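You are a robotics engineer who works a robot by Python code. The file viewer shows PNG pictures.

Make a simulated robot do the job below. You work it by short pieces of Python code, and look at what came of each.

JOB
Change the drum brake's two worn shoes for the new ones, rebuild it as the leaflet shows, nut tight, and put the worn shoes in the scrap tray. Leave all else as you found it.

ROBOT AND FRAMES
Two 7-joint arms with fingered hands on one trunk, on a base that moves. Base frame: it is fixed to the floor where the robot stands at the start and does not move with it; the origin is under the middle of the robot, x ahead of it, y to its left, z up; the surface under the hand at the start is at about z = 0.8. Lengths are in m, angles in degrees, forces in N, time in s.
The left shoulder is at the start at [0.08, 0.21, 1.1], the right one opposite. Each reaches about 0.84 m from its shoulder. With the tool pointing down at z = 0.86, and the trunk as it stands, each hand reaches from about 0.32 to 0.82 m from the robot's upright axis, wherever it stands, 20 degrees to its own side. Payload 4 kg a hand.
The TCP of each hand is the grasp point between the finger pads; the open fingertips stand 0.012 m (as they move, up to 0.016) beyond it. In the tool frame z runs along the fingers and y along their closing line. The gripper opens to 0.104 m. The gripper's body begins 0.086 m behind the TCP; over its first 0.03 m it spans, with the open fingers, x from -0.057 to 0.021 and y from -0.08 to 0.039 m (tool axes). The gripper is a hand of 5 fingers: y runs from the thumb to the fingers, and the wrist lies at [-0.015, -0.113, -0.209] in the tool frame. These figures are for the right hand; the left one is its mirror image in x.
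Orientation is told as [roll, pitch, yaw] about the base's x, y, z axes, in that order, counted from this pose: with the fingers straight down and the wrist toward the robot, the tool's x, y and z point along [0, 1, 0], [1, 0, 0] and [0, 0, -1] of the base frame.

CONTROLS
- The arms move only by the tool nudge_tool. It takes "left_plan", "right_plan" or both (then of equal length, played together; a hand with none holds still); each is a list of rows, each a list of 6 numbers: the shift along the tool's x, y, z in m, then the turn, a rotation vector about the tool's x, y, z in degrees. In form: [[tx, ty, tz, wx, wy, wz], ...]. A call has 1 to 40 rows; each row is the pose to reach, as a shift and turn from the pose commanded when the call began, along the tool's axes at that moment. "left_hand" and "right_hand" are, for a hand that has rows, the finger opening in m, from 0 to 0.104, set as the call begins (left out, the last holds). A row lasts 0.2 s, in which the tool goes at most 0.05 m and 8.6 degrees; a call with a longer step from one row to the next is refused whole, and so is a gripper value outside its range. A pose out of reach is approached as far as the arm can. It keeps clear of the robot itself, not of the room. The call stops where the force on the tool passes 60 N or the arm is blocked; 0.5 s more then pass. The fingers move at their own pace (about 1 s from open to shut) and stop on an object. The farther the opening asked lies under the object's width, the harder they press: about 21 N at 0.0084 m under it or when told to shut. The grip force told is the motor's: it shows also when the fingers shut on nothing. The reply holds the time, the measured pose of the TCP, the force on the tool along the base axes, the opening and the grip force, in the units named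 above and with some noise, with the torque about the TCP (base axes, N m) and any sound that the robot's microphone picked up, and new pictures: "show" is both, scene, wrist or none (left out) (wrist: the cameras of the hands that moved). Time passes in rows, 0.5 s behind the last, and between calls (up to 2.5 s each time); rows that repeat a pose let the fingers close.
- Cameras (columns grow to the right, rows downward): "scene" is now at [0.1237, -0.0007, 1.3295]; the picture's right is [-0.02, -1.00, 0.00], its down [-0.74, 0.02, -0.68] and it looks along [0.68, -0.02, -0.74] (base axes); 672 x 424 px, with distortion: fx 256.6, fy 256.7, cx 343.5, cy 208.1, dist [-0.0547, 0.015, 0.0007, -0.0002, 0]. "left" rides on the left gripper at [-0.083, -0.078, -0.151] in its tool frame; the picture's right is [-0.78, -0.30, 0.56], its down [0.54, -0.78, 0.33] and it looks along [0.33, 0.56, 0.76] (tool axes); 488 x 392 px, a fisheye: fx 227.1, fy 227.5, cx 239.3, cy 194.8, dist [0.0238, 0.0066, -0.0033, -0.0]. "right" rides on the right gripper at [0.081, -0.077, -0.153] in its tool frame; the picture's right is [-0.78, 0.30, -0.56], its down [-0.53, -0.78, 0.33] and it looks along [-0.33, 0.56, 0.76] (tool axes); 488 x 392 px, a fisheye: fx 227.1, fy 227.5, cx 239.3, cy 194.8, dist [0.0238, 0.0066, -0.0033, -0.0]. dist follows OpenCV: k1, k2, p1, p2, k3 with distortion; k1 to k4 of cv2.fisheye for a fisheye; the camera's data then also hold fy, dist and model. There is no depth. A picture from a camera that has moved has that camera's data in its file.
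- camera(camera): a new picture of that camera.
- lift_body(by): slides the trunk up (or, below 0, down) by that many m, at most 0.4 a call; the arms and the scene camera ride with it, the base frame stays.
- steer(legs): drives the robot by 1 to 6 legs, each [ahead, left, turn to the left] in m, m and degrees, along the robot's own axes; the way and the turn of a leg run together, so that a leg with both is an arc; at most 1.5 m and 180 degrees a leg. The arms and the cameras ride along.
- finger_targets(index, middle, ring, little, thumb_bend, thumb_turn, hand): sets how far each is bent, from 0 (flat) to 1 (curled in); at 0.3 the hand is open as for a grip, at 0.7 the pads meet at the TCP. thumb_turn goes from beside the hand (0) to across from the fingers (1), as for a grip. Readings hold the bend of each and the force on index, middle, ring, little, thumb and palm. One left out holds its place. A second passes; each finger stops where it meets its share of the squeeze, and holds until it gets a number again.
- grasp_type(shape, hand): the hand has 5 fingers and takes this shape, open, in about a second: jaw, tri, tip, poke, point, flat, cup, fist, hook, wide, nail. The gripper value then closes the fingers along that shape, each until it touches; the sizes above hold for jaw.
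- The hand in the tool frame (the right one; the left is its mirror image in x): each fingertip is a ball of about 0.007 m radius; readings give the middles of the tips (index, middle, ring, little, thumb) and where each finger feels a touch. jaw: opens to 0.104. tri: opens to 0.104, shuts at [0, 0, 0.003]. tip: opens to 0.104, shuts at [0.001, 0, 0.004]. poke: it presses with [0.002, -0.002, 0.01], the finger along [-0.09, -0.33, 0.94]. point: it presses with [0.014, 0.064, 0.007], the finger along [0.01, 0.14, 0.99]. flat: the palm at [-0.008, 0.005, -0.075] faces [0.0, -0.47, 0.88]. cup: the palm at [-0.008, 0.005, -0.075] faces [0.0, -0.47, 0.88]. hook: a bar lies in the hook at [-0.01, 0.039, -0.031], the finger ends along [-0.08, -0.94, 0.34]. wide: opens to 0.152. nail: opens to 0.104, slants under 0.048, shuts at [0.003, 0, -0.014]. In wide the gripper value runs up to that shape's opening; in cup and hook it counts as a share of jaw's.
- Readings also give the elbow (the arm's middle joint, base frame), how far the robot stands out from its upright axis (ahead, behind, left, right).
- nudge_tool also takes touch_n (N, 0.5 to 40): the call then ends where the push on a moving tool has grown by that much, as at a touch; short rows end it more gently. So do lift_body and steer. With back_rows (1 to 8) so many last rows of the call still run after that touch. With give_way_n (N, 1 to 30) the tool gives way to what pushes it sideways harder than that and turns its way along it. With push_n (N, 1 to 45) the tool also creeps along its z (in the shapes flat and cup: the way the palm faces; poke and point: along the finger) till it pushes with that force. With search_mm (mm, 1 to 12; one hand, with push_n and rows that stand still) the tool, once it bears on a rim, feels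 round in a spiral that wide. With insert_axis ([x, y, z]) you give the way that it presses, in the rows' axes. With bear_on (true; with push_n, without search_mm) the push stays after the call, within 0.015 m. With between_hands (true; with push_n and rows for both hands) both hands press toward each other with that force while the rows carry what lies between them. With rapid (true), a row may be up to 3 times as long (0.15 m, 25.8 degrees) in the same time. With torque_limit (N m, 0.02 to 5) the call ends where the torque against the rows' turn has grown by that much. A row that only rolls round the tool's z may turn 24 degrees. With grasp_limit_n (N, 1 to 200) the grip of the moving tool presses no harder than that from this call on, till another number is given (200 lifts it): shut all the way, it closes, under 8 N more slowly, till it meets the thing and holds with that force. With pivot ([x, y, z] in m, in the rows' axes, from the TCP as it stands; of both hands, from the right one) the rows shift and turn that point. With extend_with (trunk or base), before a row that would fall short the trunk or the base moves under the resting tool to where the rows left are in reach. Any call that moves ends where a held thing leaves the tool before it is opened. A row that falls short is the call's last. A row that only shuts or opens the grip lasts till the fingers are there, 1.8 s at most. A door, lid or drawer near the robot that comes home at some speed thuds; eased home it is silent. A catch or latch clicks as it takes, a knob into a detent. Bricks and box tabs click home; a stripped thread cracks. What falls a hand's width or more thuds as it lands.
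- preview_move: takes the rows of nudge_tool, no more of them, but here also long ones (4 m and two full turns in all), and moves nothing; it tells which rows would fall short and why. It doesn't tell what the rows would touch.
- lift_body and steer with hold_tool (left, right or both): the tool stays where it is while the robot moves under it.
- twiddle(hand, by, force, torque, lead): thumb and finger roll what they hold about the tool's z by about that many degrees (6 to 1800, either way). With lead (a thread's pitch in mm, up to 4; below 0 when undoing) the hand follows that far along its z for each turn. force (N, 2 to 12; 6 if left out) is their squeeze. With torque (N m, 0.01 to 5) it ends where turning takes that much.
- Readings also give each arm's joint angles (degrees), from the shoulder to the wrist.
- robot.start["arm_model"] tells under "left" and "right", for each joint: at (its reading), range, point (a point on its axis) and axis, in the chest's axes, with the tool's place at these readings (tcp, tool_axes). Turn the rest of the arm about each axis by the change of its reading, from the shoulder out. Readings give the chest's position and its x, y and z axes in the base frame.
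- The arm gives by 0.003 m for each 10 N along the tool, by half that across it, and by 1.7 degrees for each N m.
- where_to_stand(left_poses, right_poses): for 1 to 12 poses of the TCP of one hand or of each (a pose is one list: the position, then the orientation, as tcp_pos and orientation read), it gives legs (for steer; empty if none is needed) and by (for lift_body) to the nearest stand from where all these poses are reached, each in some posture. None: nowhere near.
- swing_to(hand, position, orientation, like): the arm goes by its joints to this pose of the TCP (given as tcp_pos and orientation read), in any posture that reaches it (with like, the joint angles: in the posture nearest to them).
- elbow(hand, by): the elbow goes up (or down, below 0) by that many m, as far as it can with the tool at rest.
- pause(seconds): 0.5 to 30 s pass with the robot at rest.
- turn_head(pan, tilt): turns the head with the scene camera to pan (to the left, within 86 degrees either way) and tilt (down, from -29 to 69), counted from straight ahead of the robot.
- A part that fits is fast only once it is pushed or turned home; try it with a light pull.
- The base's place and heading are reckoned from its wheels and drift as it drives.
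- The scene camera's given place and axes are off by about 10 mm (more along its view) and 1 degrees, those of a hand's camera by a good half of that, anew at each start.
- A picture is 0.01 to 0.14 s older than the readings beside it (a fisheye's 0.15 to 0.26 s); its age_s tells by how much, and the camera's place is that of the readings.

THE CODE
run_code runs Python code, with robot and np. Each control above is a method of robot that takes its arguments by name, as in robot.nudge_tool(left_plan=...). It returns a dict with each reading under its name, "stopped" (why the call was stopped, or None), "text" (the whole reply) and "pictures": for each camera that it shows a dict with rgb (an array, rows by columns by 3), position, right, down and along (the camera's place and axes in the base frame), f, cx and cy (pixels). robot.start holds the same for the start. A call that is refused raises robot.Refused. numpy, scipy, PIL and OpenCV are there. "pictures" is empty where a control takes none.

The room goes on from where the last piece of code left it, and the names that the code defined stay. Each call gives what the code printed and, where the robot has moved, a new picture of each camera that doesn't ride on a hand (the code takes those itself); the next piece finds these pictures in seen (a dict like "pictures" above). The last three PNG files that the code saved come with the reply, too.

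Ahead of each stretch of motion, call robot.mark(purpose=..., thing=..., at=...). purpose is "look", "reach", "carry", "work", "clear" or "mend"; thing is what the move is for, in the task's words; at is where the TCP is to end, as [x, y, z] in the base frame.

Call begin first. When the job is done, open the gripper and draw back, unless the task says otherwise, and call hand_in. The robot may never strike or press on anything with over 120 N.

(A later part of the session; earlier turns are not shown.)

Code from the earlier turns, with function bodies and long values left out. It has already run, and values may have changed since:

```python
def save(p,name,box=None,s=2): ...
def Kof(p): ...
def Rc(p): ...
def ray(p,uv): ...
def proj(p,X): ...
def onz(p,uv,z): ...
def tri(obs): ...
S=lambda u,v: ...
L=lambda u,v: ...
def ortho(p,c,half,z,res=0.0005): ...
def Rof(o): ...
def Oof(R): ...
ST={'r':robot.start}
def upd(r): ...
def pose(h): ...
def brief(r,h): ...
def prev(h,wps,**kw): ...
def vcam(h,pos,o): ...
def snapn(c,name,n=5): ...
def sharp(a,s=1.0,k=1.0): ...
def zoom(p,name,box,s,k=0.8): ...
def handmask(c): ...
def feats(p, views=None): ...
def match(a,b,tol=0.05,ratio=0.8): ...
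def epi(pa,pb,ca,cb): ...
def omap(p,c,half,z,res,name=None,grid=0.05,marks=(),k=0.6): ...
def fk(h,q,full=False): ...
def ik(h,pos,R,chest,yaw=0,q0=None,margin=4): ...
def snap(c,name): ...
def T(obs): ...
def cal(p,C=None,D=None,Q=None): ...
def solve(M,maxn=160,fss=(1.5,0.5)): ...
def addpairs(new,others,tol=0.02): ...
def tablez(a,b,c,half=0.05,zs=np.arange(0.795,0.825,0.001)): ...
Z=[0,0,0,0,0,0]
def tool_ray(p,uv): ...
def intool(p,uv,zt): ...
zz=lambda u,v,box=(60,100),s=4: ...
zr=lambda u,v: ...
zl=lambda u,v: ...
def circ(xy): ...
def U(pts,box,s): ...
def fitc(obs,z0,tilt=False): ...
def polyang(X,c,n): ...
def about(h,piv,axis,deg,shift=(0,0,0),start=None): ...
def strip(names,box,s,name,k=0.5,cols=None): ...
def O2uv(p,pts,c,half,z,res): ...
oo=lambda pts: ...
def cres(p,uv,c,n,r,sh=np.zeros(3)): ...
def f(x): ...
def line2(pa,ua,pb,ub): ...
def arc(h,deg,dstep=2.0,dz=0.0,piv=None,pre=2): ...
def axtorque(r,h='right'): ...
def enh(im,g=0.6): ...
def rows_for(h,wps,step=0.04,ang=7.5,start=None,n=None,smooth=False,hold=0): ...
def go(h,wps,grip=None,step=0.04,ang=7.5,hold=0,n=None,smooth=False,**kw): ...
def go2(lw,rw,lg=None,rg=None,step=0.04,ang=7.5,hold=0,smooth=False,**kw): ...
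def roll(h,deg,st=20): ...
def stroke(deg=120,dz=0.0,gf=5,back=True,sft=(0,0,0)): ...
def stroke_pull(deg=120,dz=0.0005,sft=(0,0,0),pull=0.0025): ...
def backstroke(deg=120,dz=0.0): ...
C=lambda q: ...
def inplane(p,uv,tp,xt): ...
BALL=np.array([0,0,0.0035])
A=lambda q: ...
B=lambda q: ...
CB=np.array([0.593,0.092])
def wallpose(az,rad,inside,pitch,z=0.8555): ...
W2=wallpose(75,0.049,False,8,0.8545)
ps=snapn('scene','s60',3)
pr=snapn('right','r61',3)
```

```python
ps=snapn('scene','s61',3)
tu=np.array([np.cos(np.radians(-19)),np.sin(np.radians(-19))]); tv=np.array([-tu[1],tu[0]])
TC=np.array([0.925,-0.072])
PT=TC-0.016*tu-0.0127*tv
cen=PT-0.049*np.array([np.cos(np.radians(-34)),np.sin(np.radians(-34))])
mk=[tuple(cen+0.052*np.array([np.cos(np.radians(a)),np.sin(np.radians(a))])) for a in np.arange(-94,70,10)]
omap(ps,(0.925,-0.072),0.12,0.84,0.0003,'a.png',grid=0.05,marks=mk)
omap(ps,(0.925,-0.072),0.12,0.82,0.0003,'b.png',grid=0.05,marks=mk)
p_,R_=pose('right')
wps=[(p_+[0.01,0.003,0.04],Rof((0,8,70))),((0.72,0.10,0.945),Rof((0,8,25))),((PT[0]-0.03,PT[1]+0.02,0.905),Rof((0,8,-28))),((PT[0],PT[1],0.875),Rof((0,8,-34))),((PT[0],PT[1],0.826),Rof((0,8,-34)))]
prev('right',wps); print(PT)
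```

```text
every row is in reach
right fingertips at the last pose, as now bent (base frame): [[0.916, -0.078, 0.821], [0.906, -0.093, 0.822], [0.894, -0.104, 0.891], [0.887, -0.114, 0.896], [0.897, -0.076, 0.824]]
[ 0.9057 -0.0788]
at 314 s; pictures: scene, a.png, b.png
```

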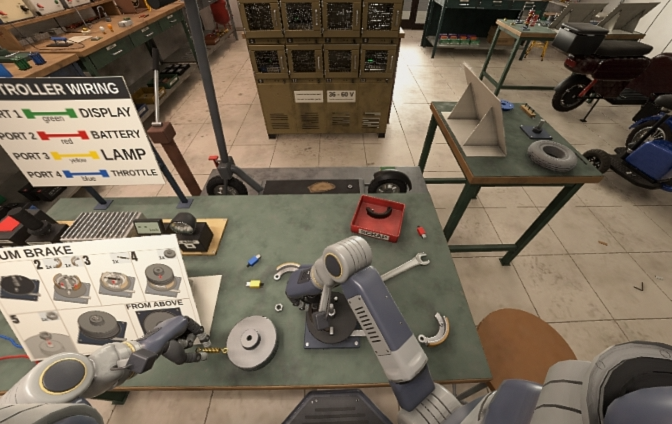

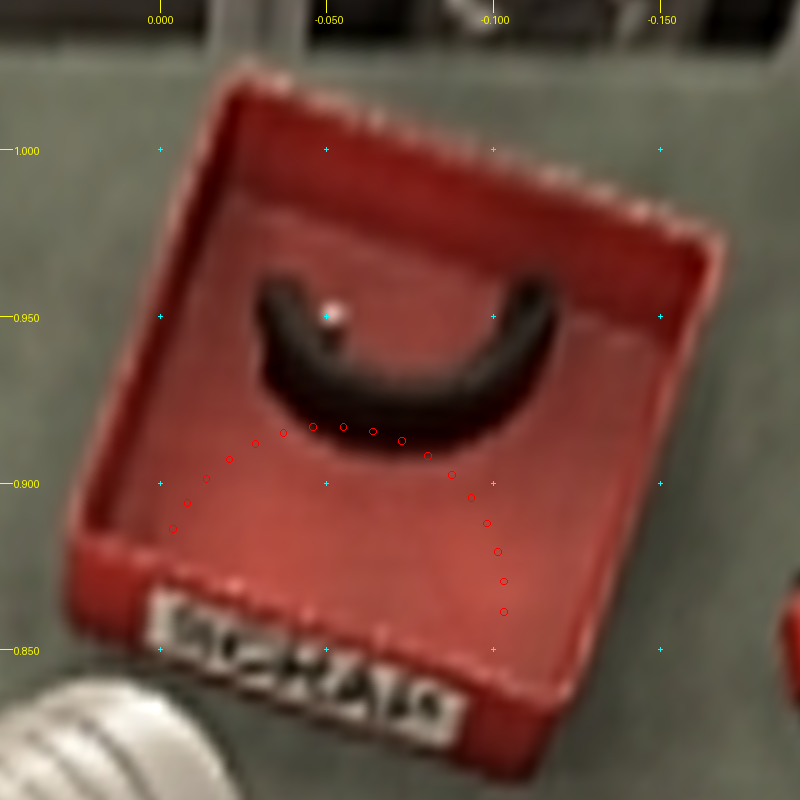

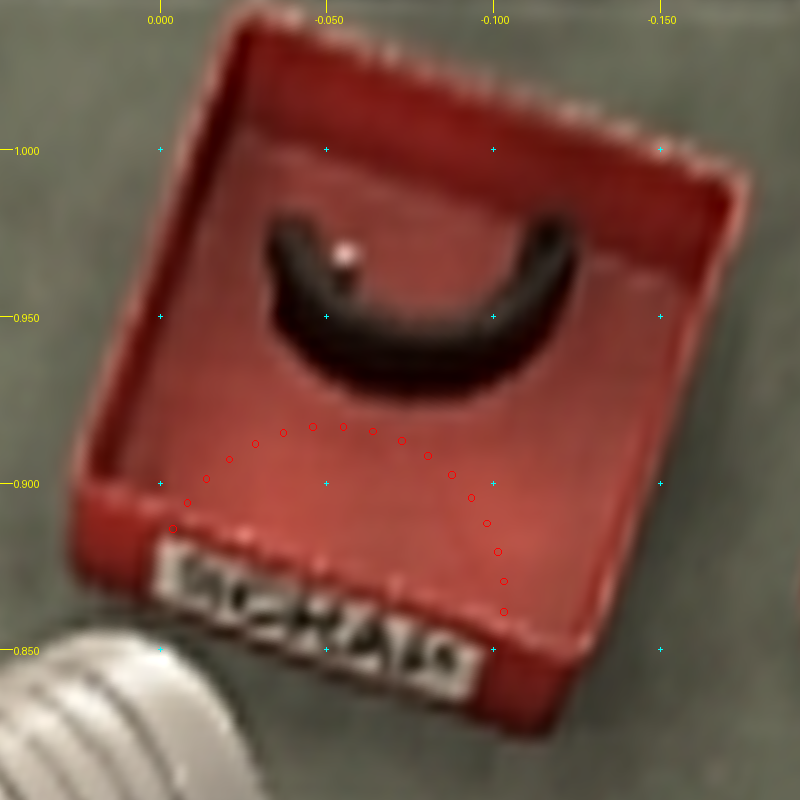

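```python
PT=PT-0.005*tv+0.001*tu
robot.mark(purpose='carry',thing='left worn shoe',at=[float(PT[0]),float(PT[1]),0.826])
p_,R_=pose('right')
wps=[(p_+[0.006,0.003,0.04],Rof((0,8,72))),((0.72,0.10,0.945),Rof((0,8,25))),((PT[0]-0.03,PT[1]+0.02,0.905),Rof((0,8,-28))),((PT[0],PT[1],0.872),Rof((0,8,-34))),((PT[0],PT[1],0.845),Rof((0,8,-34)))]
r=go('right',wps,step=0.03,smooth=True)
if r['stopped'] is None:
    r=go('right',[((PT[0],PT[1],0.820),Rof((0,8,-34)))],step=0.005,touch_n=2.5)
pr=snapn('right','r62',2); save(pr,'a.png',None,2)
```

```text
right t 319.0 stop: None | p [0.9071, -0.0852, 0.8437] o [-0.1, 7.9, -34.2] F [-0.2, 0.2, -0.8] M [-0.02, -0.03, -0.01] gap 0.0022 gf 14.0 ff [8.6, 5.7, 0.0, 0.1, 13.8, 0.0]
    right joints allow a turn about the tool's z of: [30.0, -90.0]
right t 320.7 stop: stopped in row 5 (right hand): the force on the tool changed by as much as was asked; the commanded pose now lies on the row's line, as far along as the tool got | p [0.9043, -0.0871, 0.8262] o [-0.1, 7.9, -34.2] F [-0.2, -0.6, -0.1] M [0.0, -0.02, -0.01] gap 0.0019 gf 13.9 ff [8.3, 6.5, 0.0, 0.1, 13.8, 0.0]
    right joints allow a turn about the tool's z of: [30.0, -90.0] / stopped in row 5 (right hand): the force on the tool changed by as much as was asked; the commanded pose now lies on the row's line, as far along as the tool got
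at 321 s; pictures: scene, a.png
```

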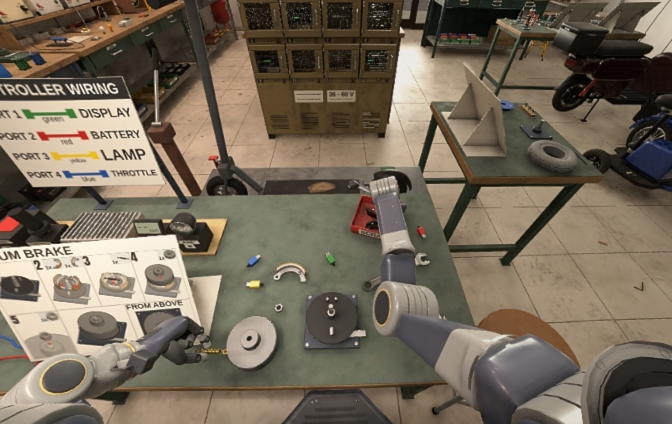

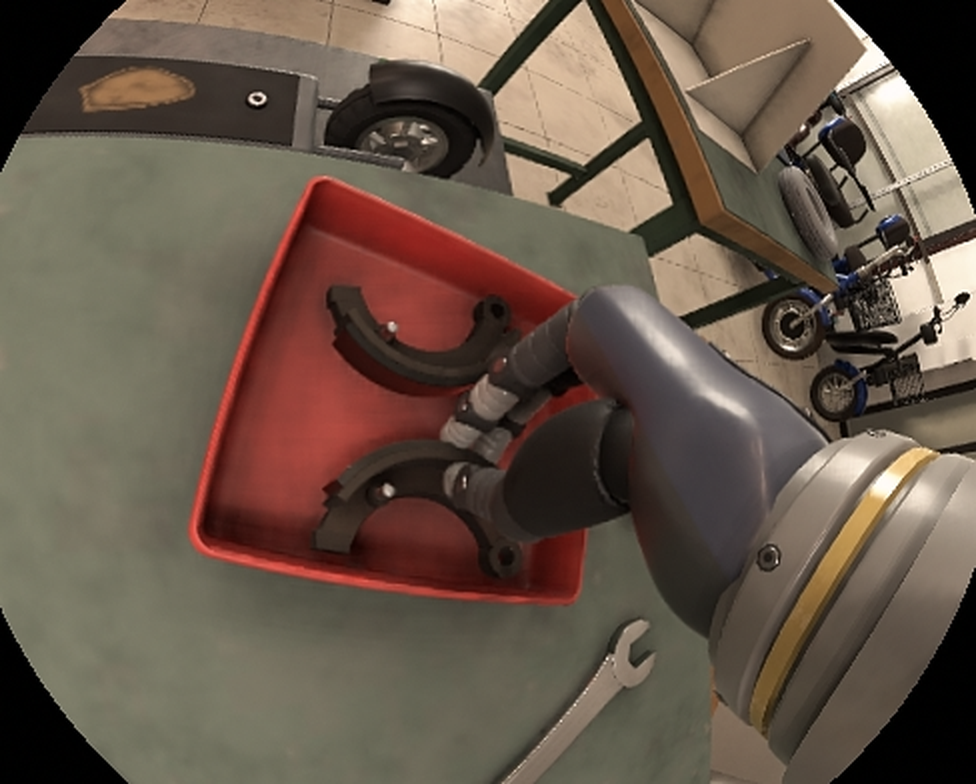

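```python
ps=snapn('scene','s62',6); pl=snapn('left','l62',4)
omap(ps,(0.725,0.213),0.07,0.8235,0.00015,'a.png',grid=0.02)
omap(ps,(0.725,0.213),0.07,0.8115,0.00015,'b.png',grid=0.02)
save(pl,'c.png',None,2)
```

```text
at 321 s; pictures: a.png, b.png, c.png
```

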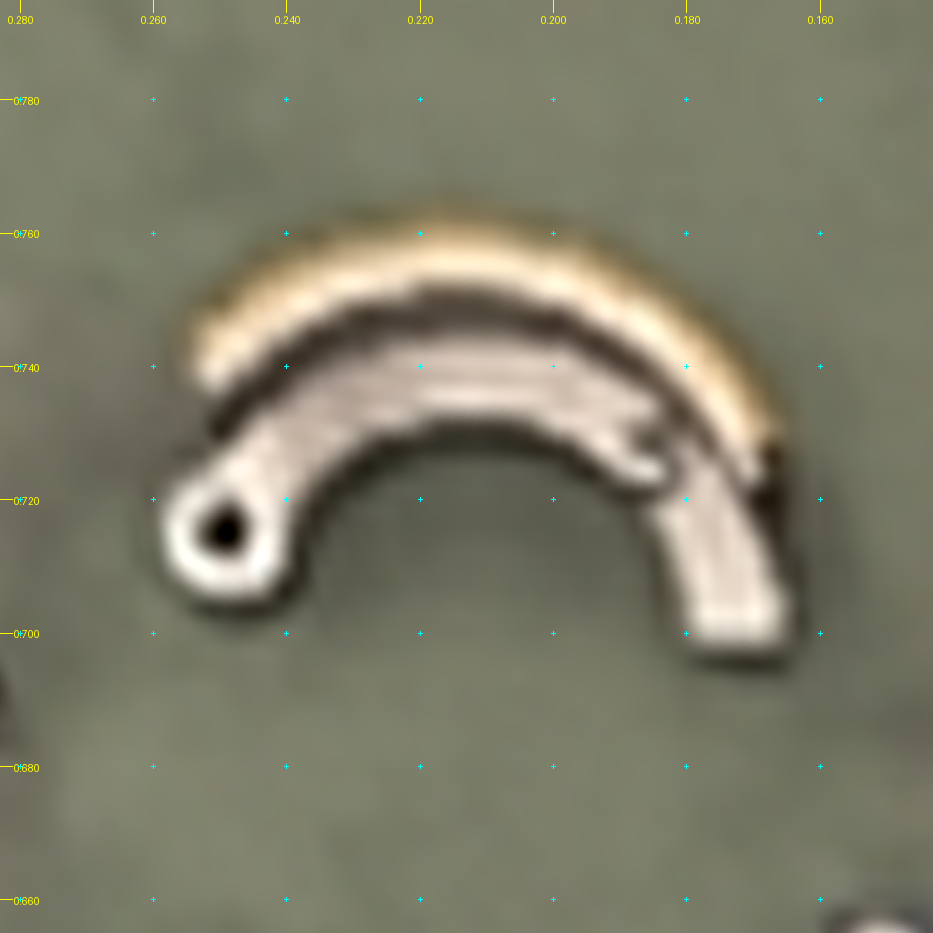

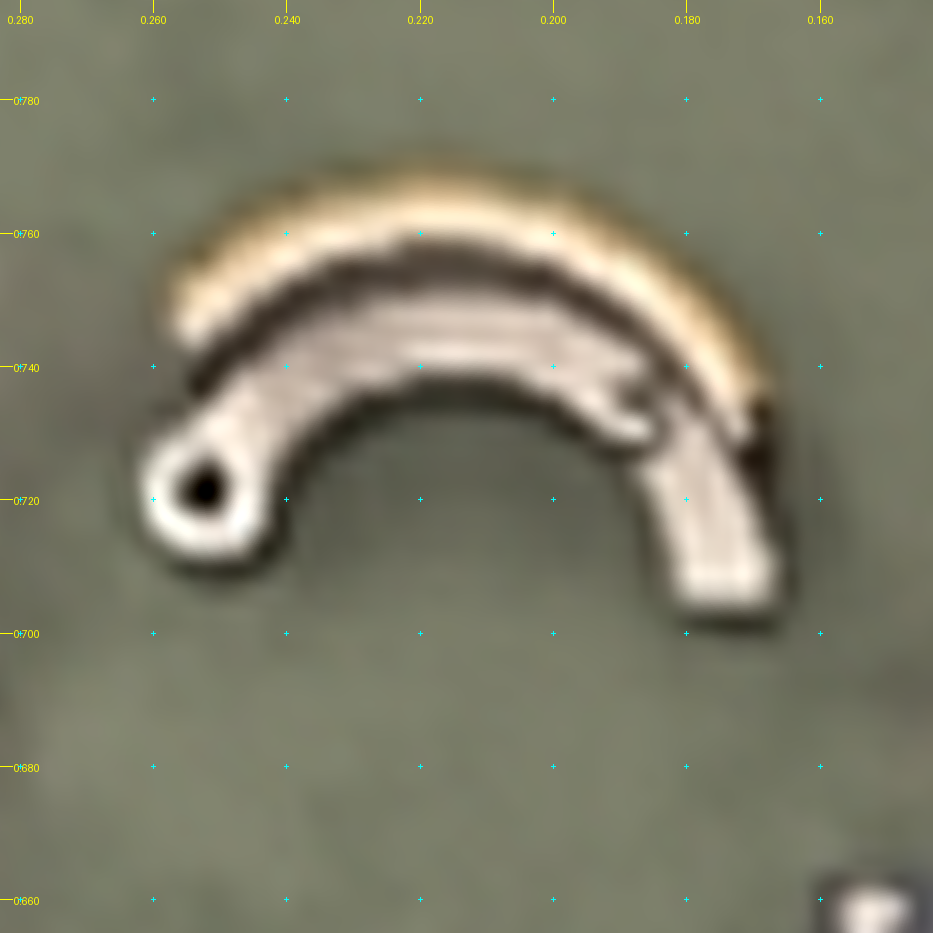

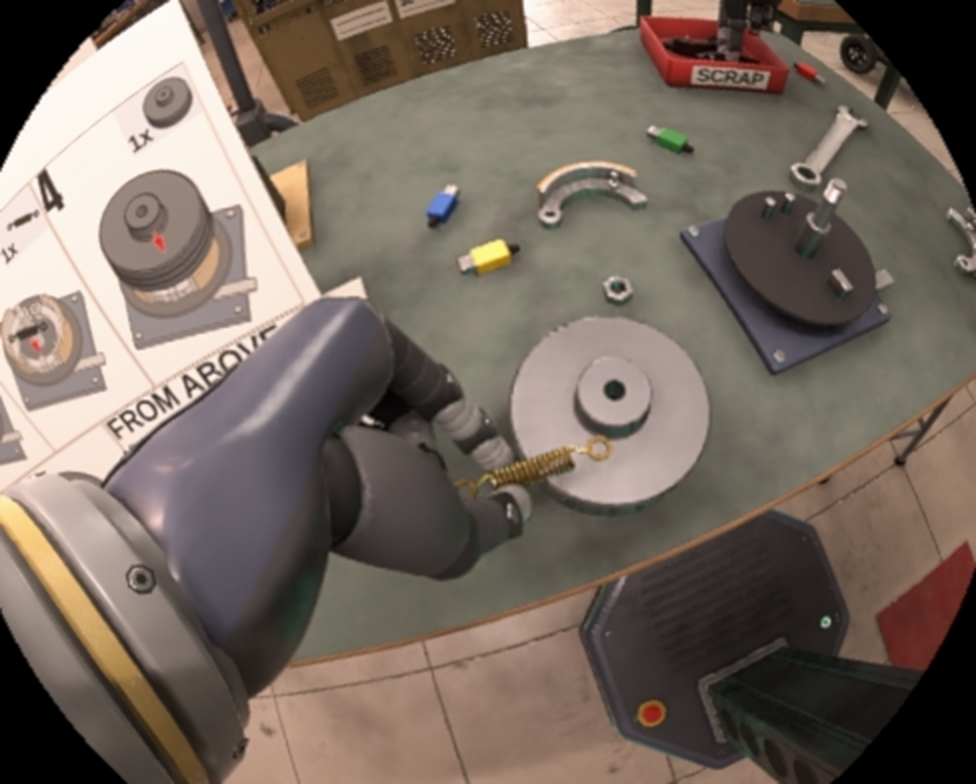

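```python
def wp2(c,az,rad,inside,pitch,z,roll_=0):
    yaw=az+180 if inside else az; yaw=(yaw+180)%360-180
    Rw=Rof((roll_,pitch,yaw)); b=np.r_[np.array(c)+rad*np.array([np.cos(np.radians(az)),np.sin(np.radians(az))]),z]
    return b-Rw@BALL,Rw
CA=np.array([0.7058,0.2139])
p_,R_=pose('right')
for azb in (-90,-80,-70):
    G=wp2(CA,azb+84,0.0503,False,8,0.8215); P=wp2(CB,azb,0.0503,False,8,0.8545)
    up=np.array([0,0,1.])
    wps=[(p_+0.06*up,R_),(G[0]+0.05*up,G[1]),G,(G[0]+0.07*up,G[1]),(P[0]+[0.03,-0.01,0.06],P[1]),(P[0]+0.03*up,P[1]),P]
    print(azb); prev('right',wps,step=0.1,ang=20)
```

```text
-90
every row is in reach
right fingertips at the last pose, as now bent (base frame): [[0.599, 0.035, 0.852], [0.583, 0.033, 0.853], [0.566, 0.037, 0.924], [0.554, 0.036, 0.929], [0.59, 0.052, 0.856]]
-80
every row is in reach
right fingertips at the last pose, as now bent (base frame): [[0.609, 0.038, 0.852], [0.594, 0.033, 0.853], [0.576, 0.034, 0.924], [0.564, 0.031, 0.929], [0.597, 0.052, 0.856]]
-70
every row is in reach
right fingertips at the last pose, as now bent (base frame): [[0.618, 0.042, 0.852], [0.604, 0.034, 0.853], [0.586, 0.032, 0.924], [0.575, 0.027, 0.929], [0.604, 0.054, 0.856]]
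at 321 s; pictures: scene
```

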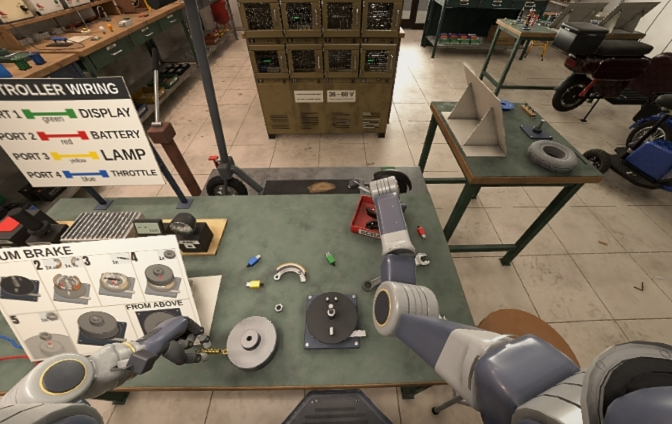

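```python
p_,R_=pose('right')
robot.mark(purpose='clear',thing='left worn shoe',at=[float(p_[0]),float(p_[1]),0.885])
r=upd(robot.nudge_tool(right_plan=[Z]*3,right_hand=0.017)); brief(r,'right')
GA=wp2(CA,6,0.0503,False,8,0.8215)
robot.mark(purpose='reach',thing='new shoe (right)',at=[float(x) for x in GA[0]])
p_,R_=pose('right')
r=go('right',[(p_+[0,0,0.035],R_),(p_+[-0.02,0.02,0.065],Rof((0,8,-30))),(GA[0]+[0.02,-0.03,0.06],Rof((0,8,2))),(GA[0]+[0,0,0.024],GA[1])],grip=0.02,step=0.035,smooth=True)
pr=snapn('right','r63',4); save(pr,'a.png',None,2)
omap(pr,(0.725,0.213),0.07,0.8235,0.00015,'b.png',grid=0.02,marks=[tuple(GA[0][:2])])
omap(pr,(0.725,0.213),0.07,0.8115,0.00015,'c.png',grid=0.02,marks=[(0.7213,0.252)])
```

```text
right t 322.3 stop: None | p [0.9041, -0.0869, 0.8263] o [-0.1, 7.9, -34.2] F [-0.8, 0.8, 0.9] M [0.02, -0.01, 0.02] gap 0.0172 gf 0.1 ff [0.4, 0.0, 0.0, 0.0, 0.0, 0.0]
    right joints allow a turn about the tool's z of: [30.0, -90.0]
right t 325.8 stop: None | p [0.7546, 0.2205, 0.8491] o [0.0, 7.8, 6.4] F [0.9, -0.4, -0.4] M [0.01, 0.04, 0.01] gap 0.0187 gf 0.1 ff [0.0, 0.0, 0.1, 0.0, 0.0, 0.0]
    right joints allow a turn about the tool's z of: [60.0, -100.0]
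at 326 s; pictures: scene, a.png, b.png, c.png
```

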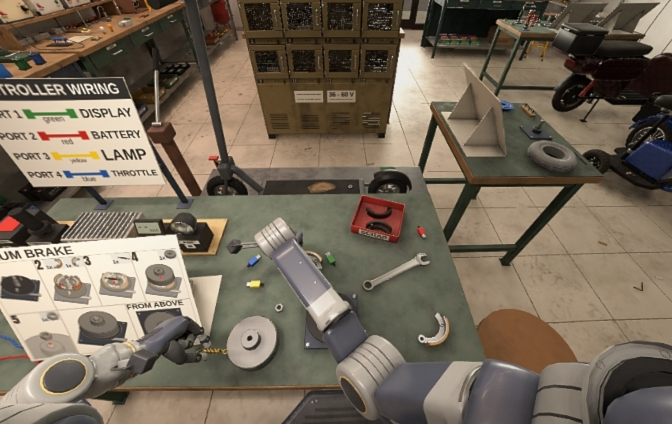

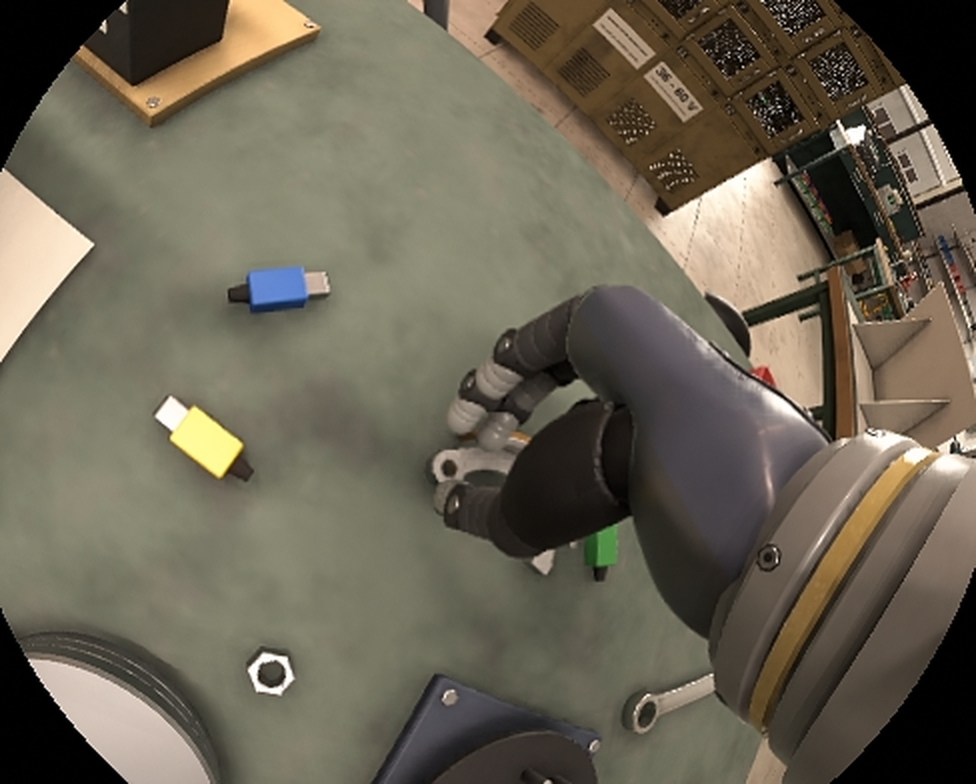

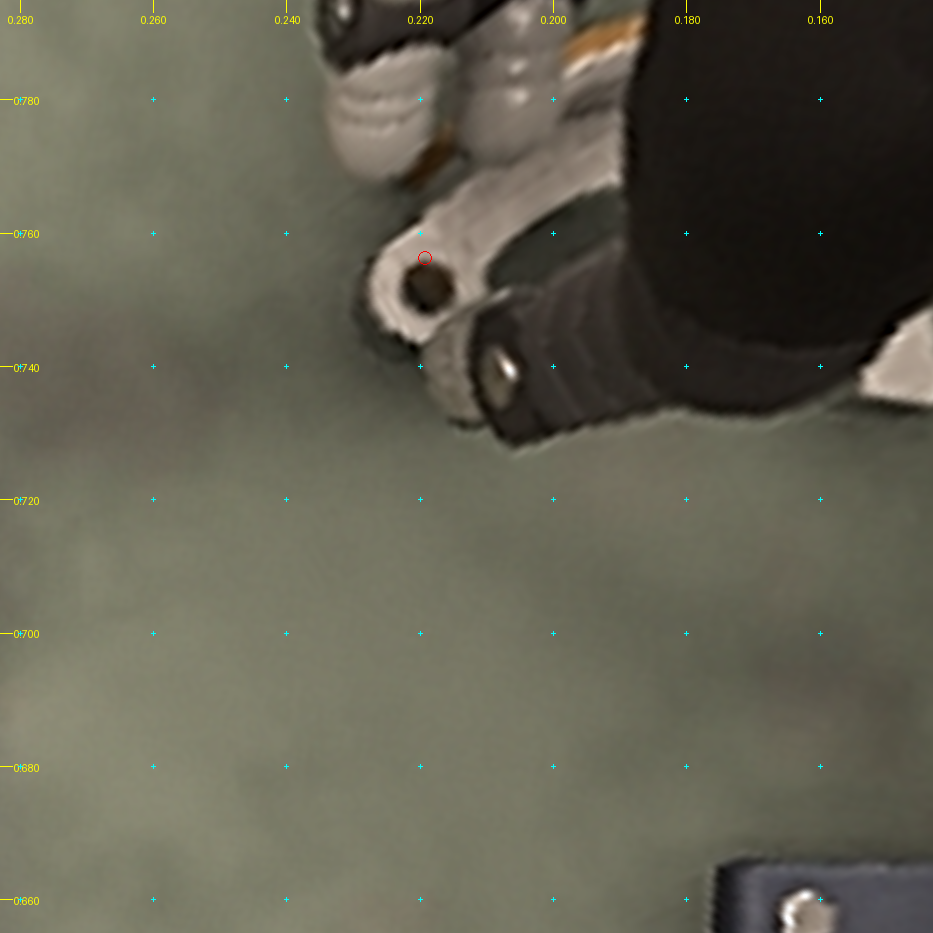

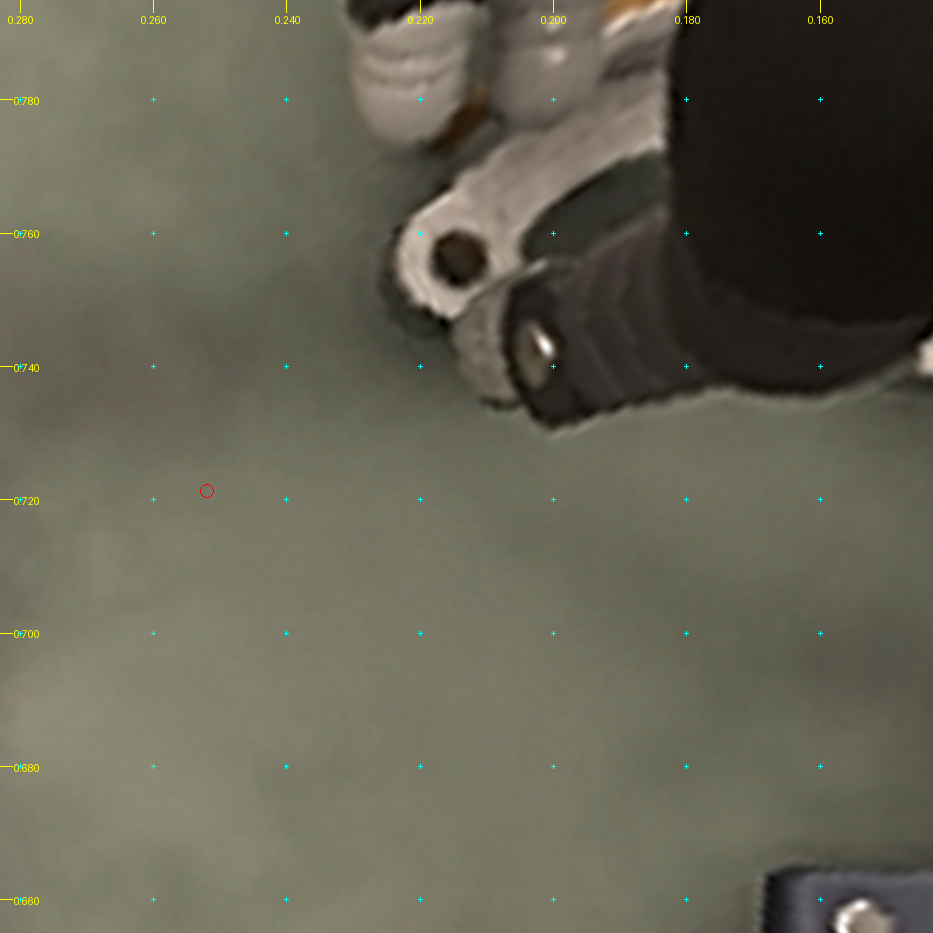

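```python
ps=snapn('scene','s63',4); pl=snapn('left','l63',4)
save(pl,'a.png',None,2)
omap(pl,(0.75,0.19),0.1,0.8115,0.00022,'b.png',grid=0.02)
zoom(ps,'c.png',(200,180,480,370),4)
print(ST['r']['text'])
```

```text
time_s: 325.8
left_tcp_pos: [0.5059, 0.3613, 0.9051]
left_orientation: [-23.3, 7.2, 0.9]
left_force: [0.1, -0.2, -0.8]
left_moment: [0.01, 0.03, 0.0]
left_finger_gap: 0.0057
left_grasp_force: 3.8
left_shape: tip
left_bend: [0.66, 0.98, 1.0, 1.0, 0.67, 1.0]
left_finger forces: [2.9, 0.0, 0.0, 0.0, 2.8, 0.0]
left_fingertips: [[-0.0012, 0.0105, 0.0037], [0.0096, -0.0035, -0.054], [0.0256, -0.006, -0.0616], [0.037, -0.0057, -0.0683], [-0.0004, -0.0124, 0.0032]]
left_touch: [[-0.0013, 0.0046, 0.0047], -, -, -, [-0.0007, -0.006, 0.0027]]
left_joint angles: [-2.4, -29.5, 46.0, 125.7, 54.1, -86.7, -21.3]
left_elbow: [0.1755, 0.296, 1.0184]
right_tcp_pos: [0.7546, 0.2205, 0.8491]
right_orientation: [0.0, 7.8, 6.4]
right_force: [0.9, -0.4, -0.4]
right_moment: [0.01, 0.04, 0.01]
right_finger_gap: 0.0187
right_grasp_force: 0.1
right_shape: tri
right_bend: [0.62, 0.62, 0.95, 0.96, 0.63, 1.0]
right_finger forces: [0.0, 0.0, 0.1, 0.0, 0.0, 0.0]
right_fingertips: [[0.0094, 0.0181, 0.0037], [-0.0088, 0.0168, 0.0041], [-0.0249, -0.0067, -0.0547], [-0.0375, -0.0092, -0.0614], [-0.0003, -0.0181, 0.0035]]
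right_joint angles: [-51.6, 37.6, 17.0, 59.4, -25.5, -70.6, 32.4]
right_elbow: [0.431, 0.0232, 1.0234]
right joints allow a turn about the tool's z of: [60.0, -100.0]
trunk travel left (down, up): [-0.647, 0.193]
robot x, y, heading: [0.2485, 0.096, -0.4]
stands out: [0.564, 0.27, 0.418, 0.299]
chest position: [0.2539, 0.0973, 1.2725]
chest axes: [[1.0, -0.0022, -0.0014], [0.0022, 1.0, -0.0012], [0.0014, 0.0012, 1.0]]
head pan, tilt: [-1.3, 47.2]
at 326 s; pictures: a.png, b.png, c.png
```

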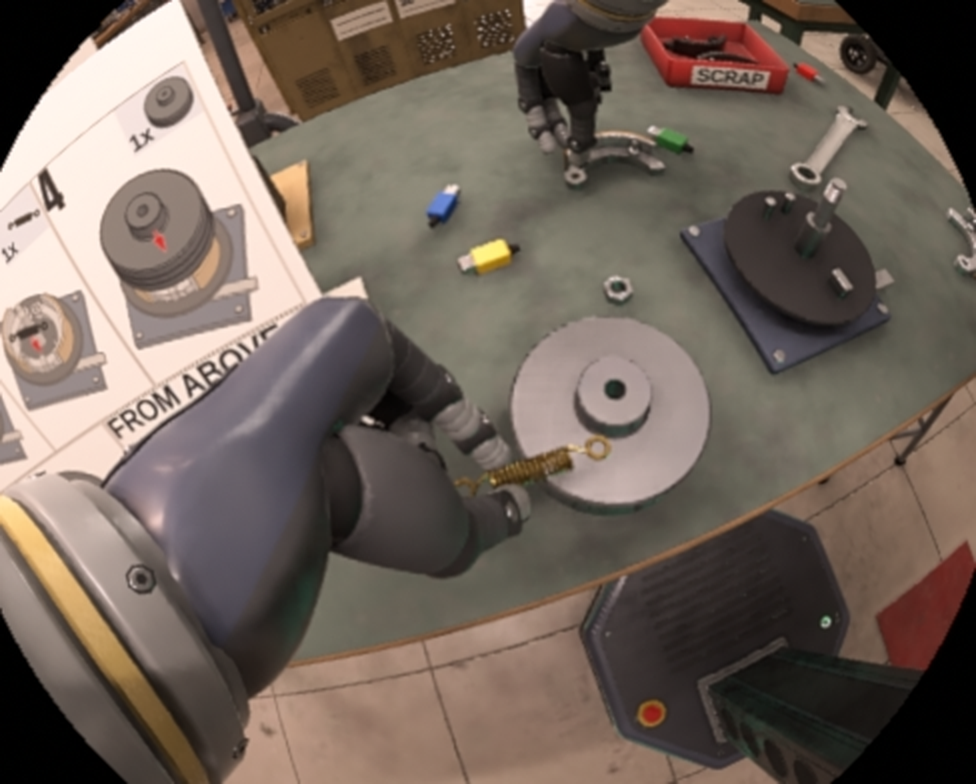

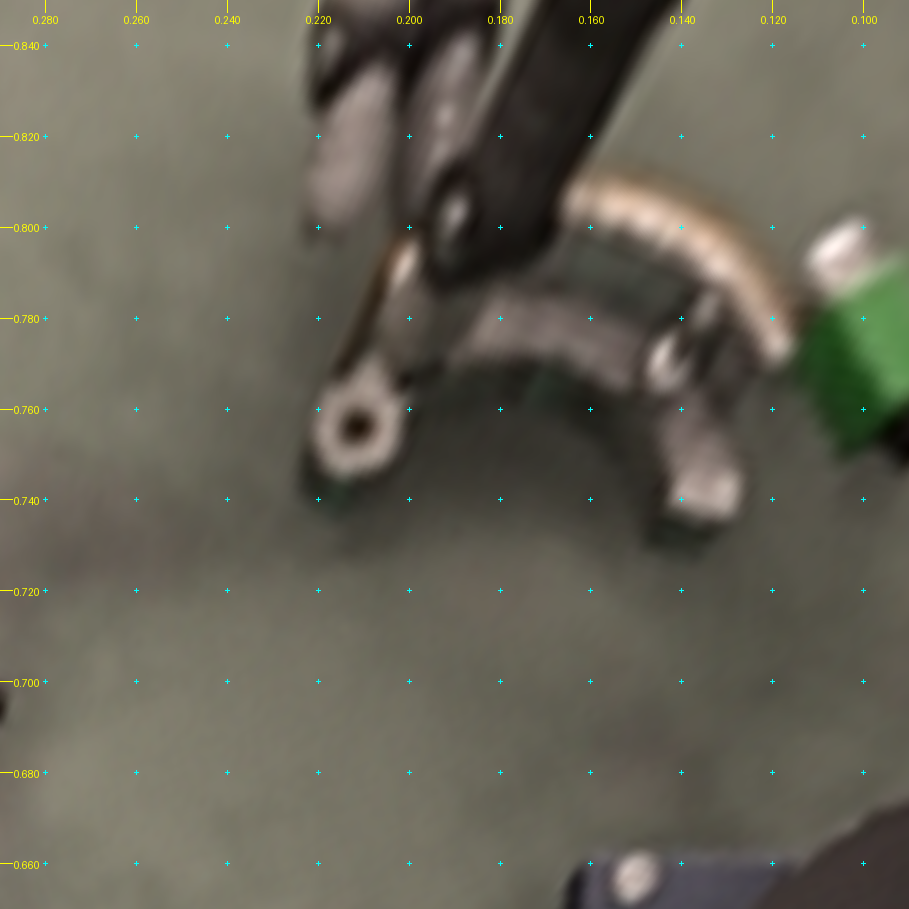

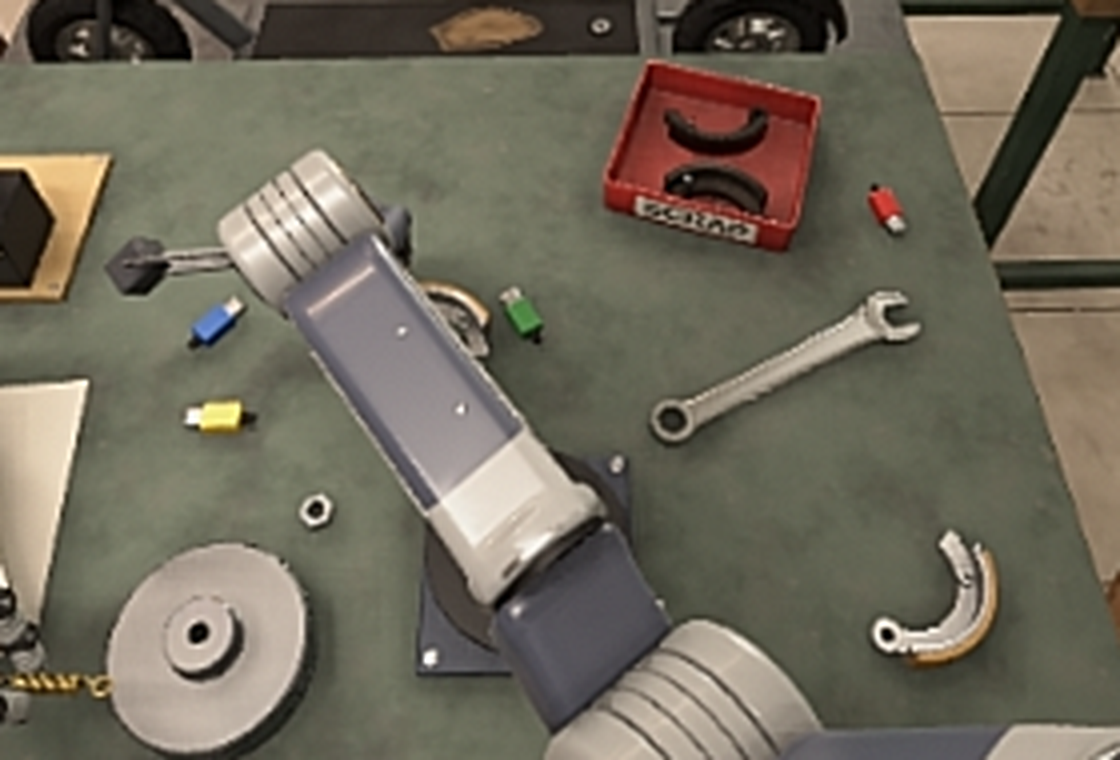

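```python
CA=np.array([0.7389,0.1761]); TURN_A=81.5
GA=wp2(CA,TURN_A-78,0.0503,False,8,0.8215)
robot.mark(purpose='reach',thing='new shoe (right)',at=[float(x) for x in GA[0]])
r=go('right',[(GA[0]+[0,0,0.017],GA[1])],step=0.02,smooth=True)
pr=snapn('right','r64',4); save(pr,'a.png',None,2)
def shoe_marks(c,turn,side=-1,rads=(0.046,0.0545)):
    return [tuple(np.array(c)+rr*np.array([np.cos(np.radians(turn+side*a)),np.sin(np.radians(turn+side*a))]))+(0.0004,) for a in range(40,150,10) for rr in rads]
omap(pr,(0.76,0.18),0.07,0.8235,0.00015,'b.png',grid=0.02,marks=shoe_marks(CA,TURN_A))
omap(pr,(0.76,0.18),0.07,0.8115,0.00015,'c.png',grid=0.02,marks=[(0.756,0.2135)])
```

```text
right t 327.3 stop: None | p [0.7873, 0.1794, 0.8423] o [-0.1, 8.4, 3.3] F [-0.3, 0.0, -0.3] M [-0.03, -0.01, -0.02] gap 0.0187 gf 0.0 ff [0.0, 0.0, 0.0, 0.0, 0.0, 0.0]
    right joints allow a turn about the tool's z of: [60.0, -90.0]
at 327 s; pictures: scene, a.png, b.png, c.png
```

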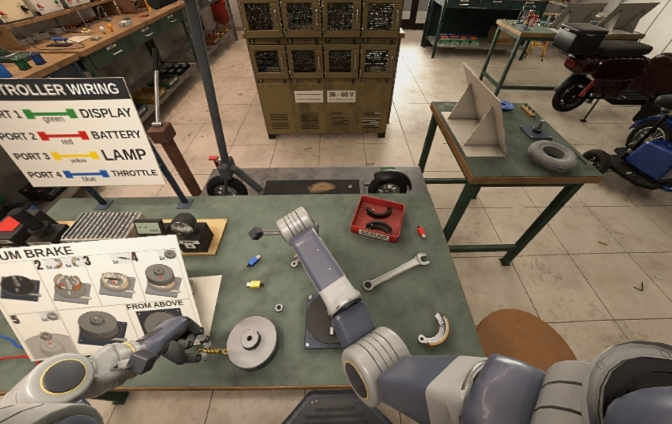

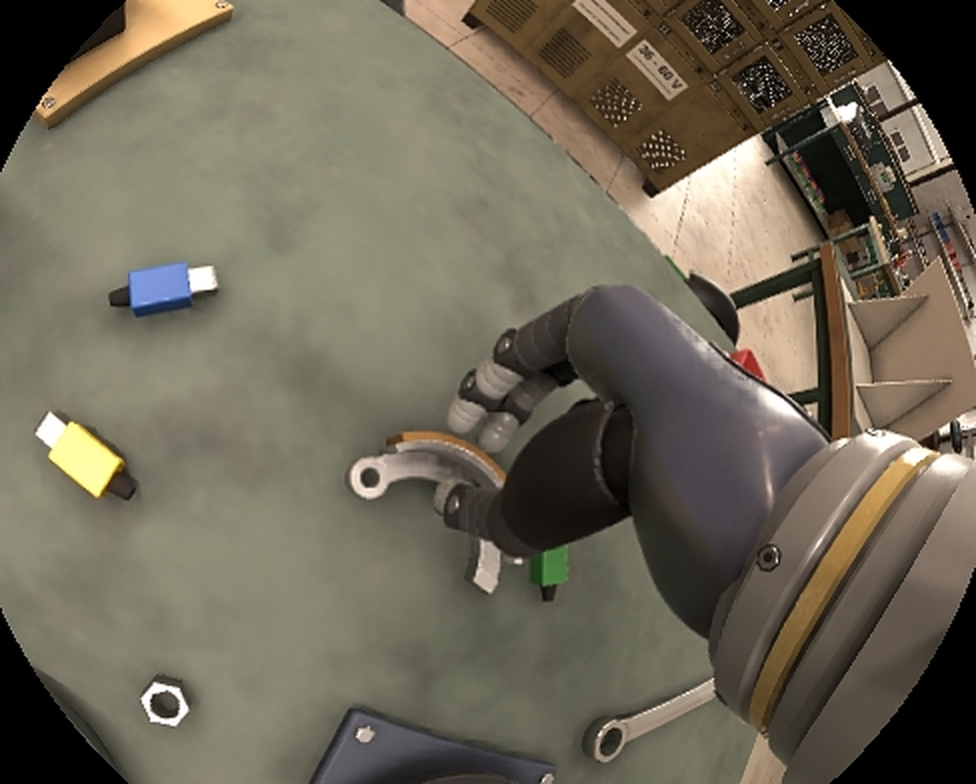

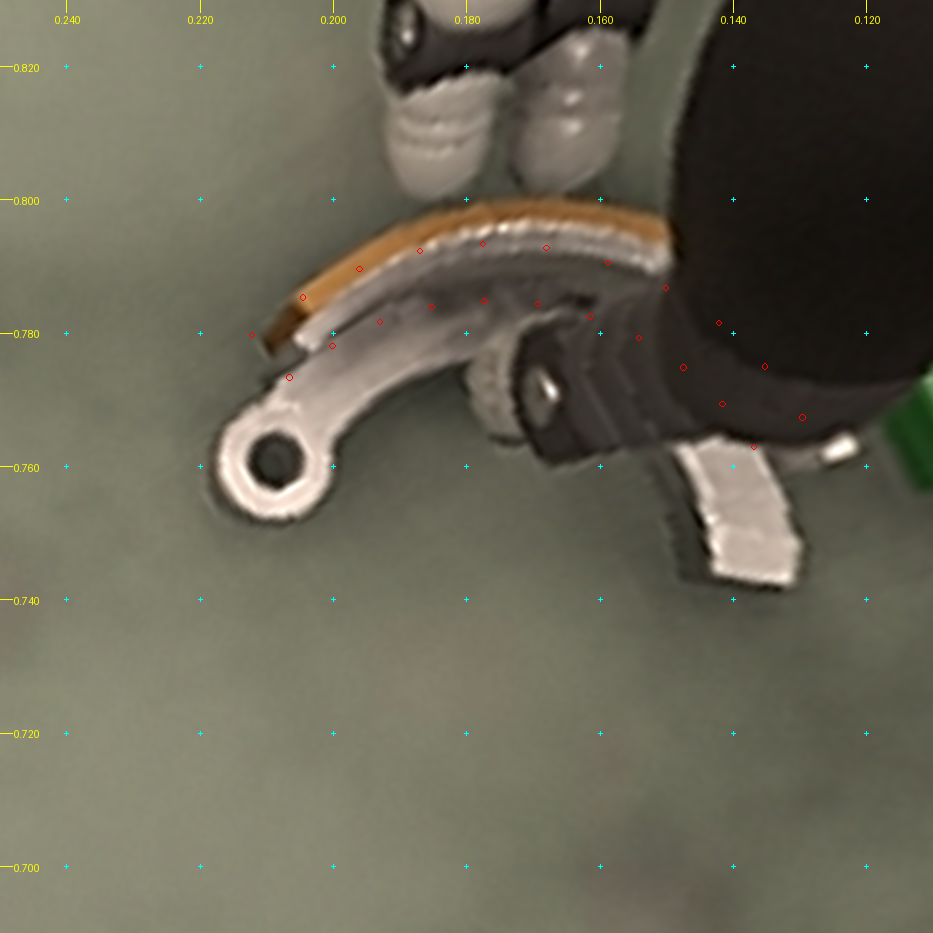

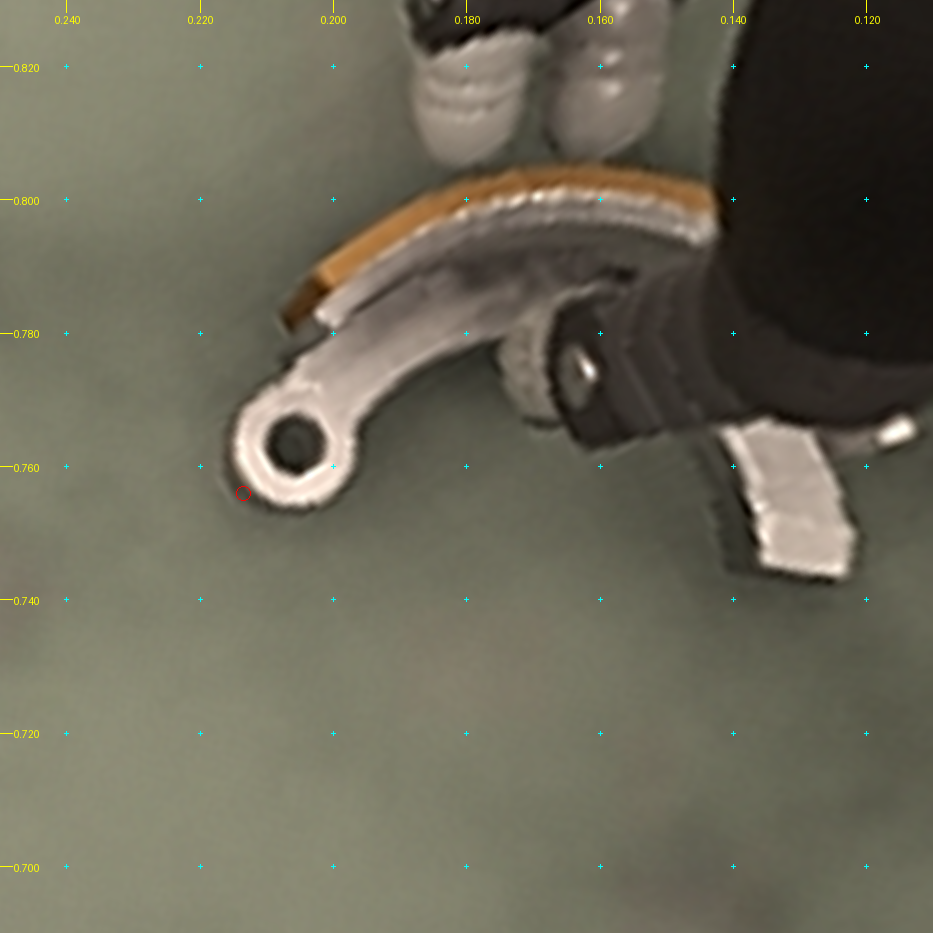

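```python
pr2=snapn('right','r65',4); pl=snapn('left','l65',4)
CA=np.array([0.7464,0.1681])
omap(pr2,(0.76,0.18),0.07,0.8235,0.00015,'a.png',grid=0.02,marks=shoe_marks(CA,TURN_A))
omap(pl,(0.76,0.18),0.07,0.8115,0.00015,'b.png',grid=0.02,marks=[(0.7635,0.2055)])
print(np.abs(pr2['rgb'].astype(float)-pr['rgb']).max(), pr2.get('age_s'))
```

```text
7.0 0.227
at 327 s; pictures: a.png, b.png
```

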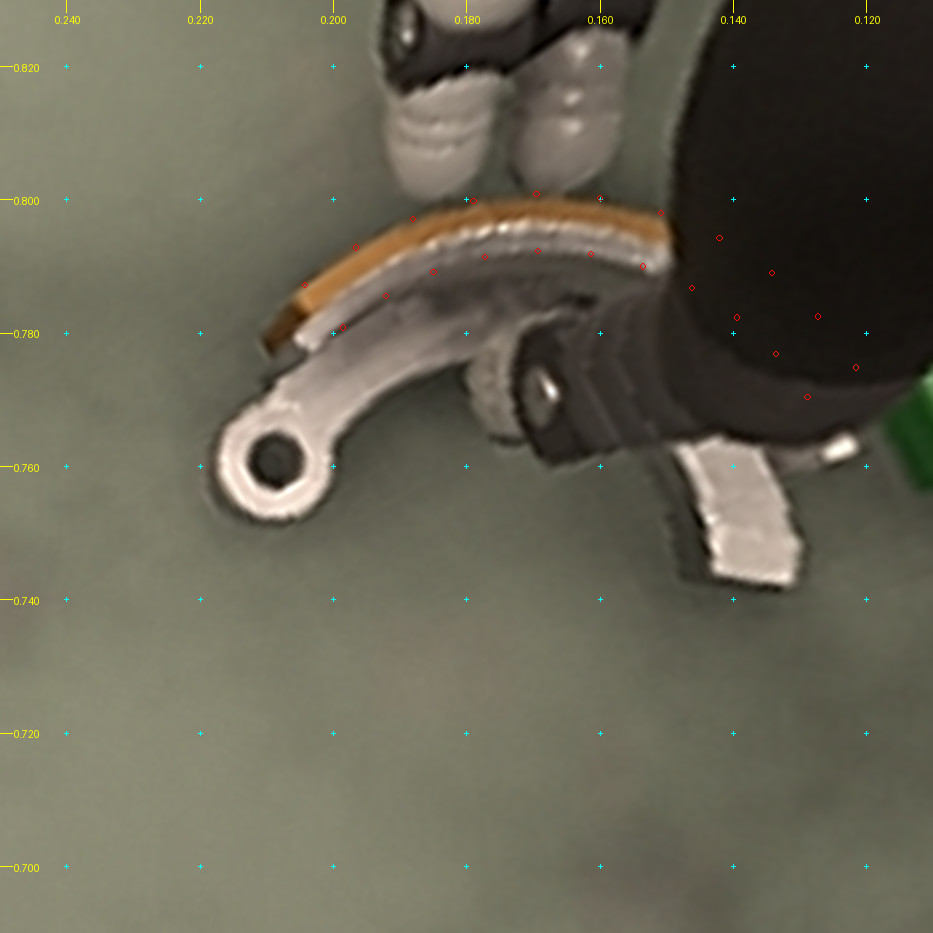

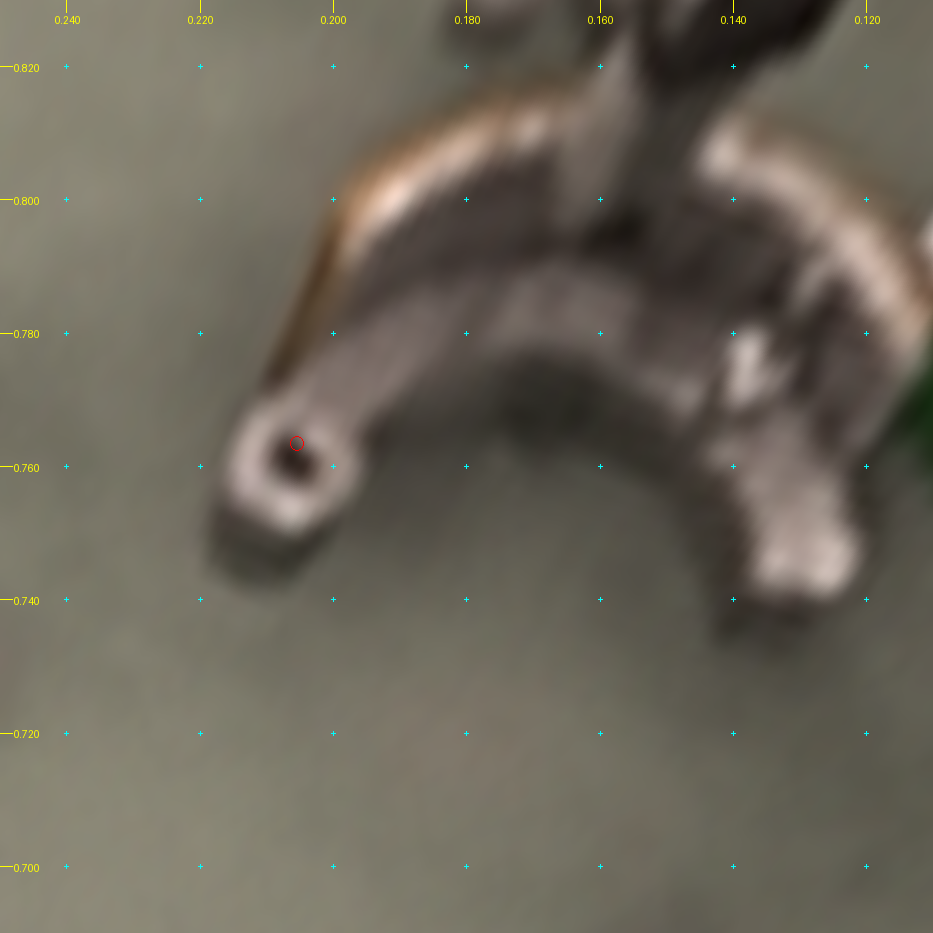

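```python
GA=wp2(CA,TURN_A-78,0.0498,False,8,0.8215)
robot.mark(purpose='reach',thing='new shoe (right)',at=[float(x) for x in GA[0]])
r=go('right',[(GA[0]+[0,0,0.012],GA[1]),GA],step=0.005,touch_n=3,hold=1)
pr=snapn('right','r66',3)
omap(pr,(0.76,0.18),0.07,0.8235,0.00015,'a.png',grid=0.02,marks=shoe_marks(CA,TURN_A))
omap(pr,(0.76,0.18),0.07,0.8115,0.00015,'b.png',grid=0.02,marks=[(0.7635,0.2055)])
```

```text
right t 328.8 stop: None | p [0.7982, 0.1703, 0.8263] o [0.3, 8.0, 3.3] F [-0.2, -0.3, 0.5] M [-0.04, 0.0, -0.01] gap 0.0187 gf 0.1 ff [0.0, 0.1, 0.1, 0.0, 0.1, 0.0]
    right joints allow a turn about the tool's z of: [50.0, -90.0]
at 329 s; pictures: scene, a.png, b.png
```

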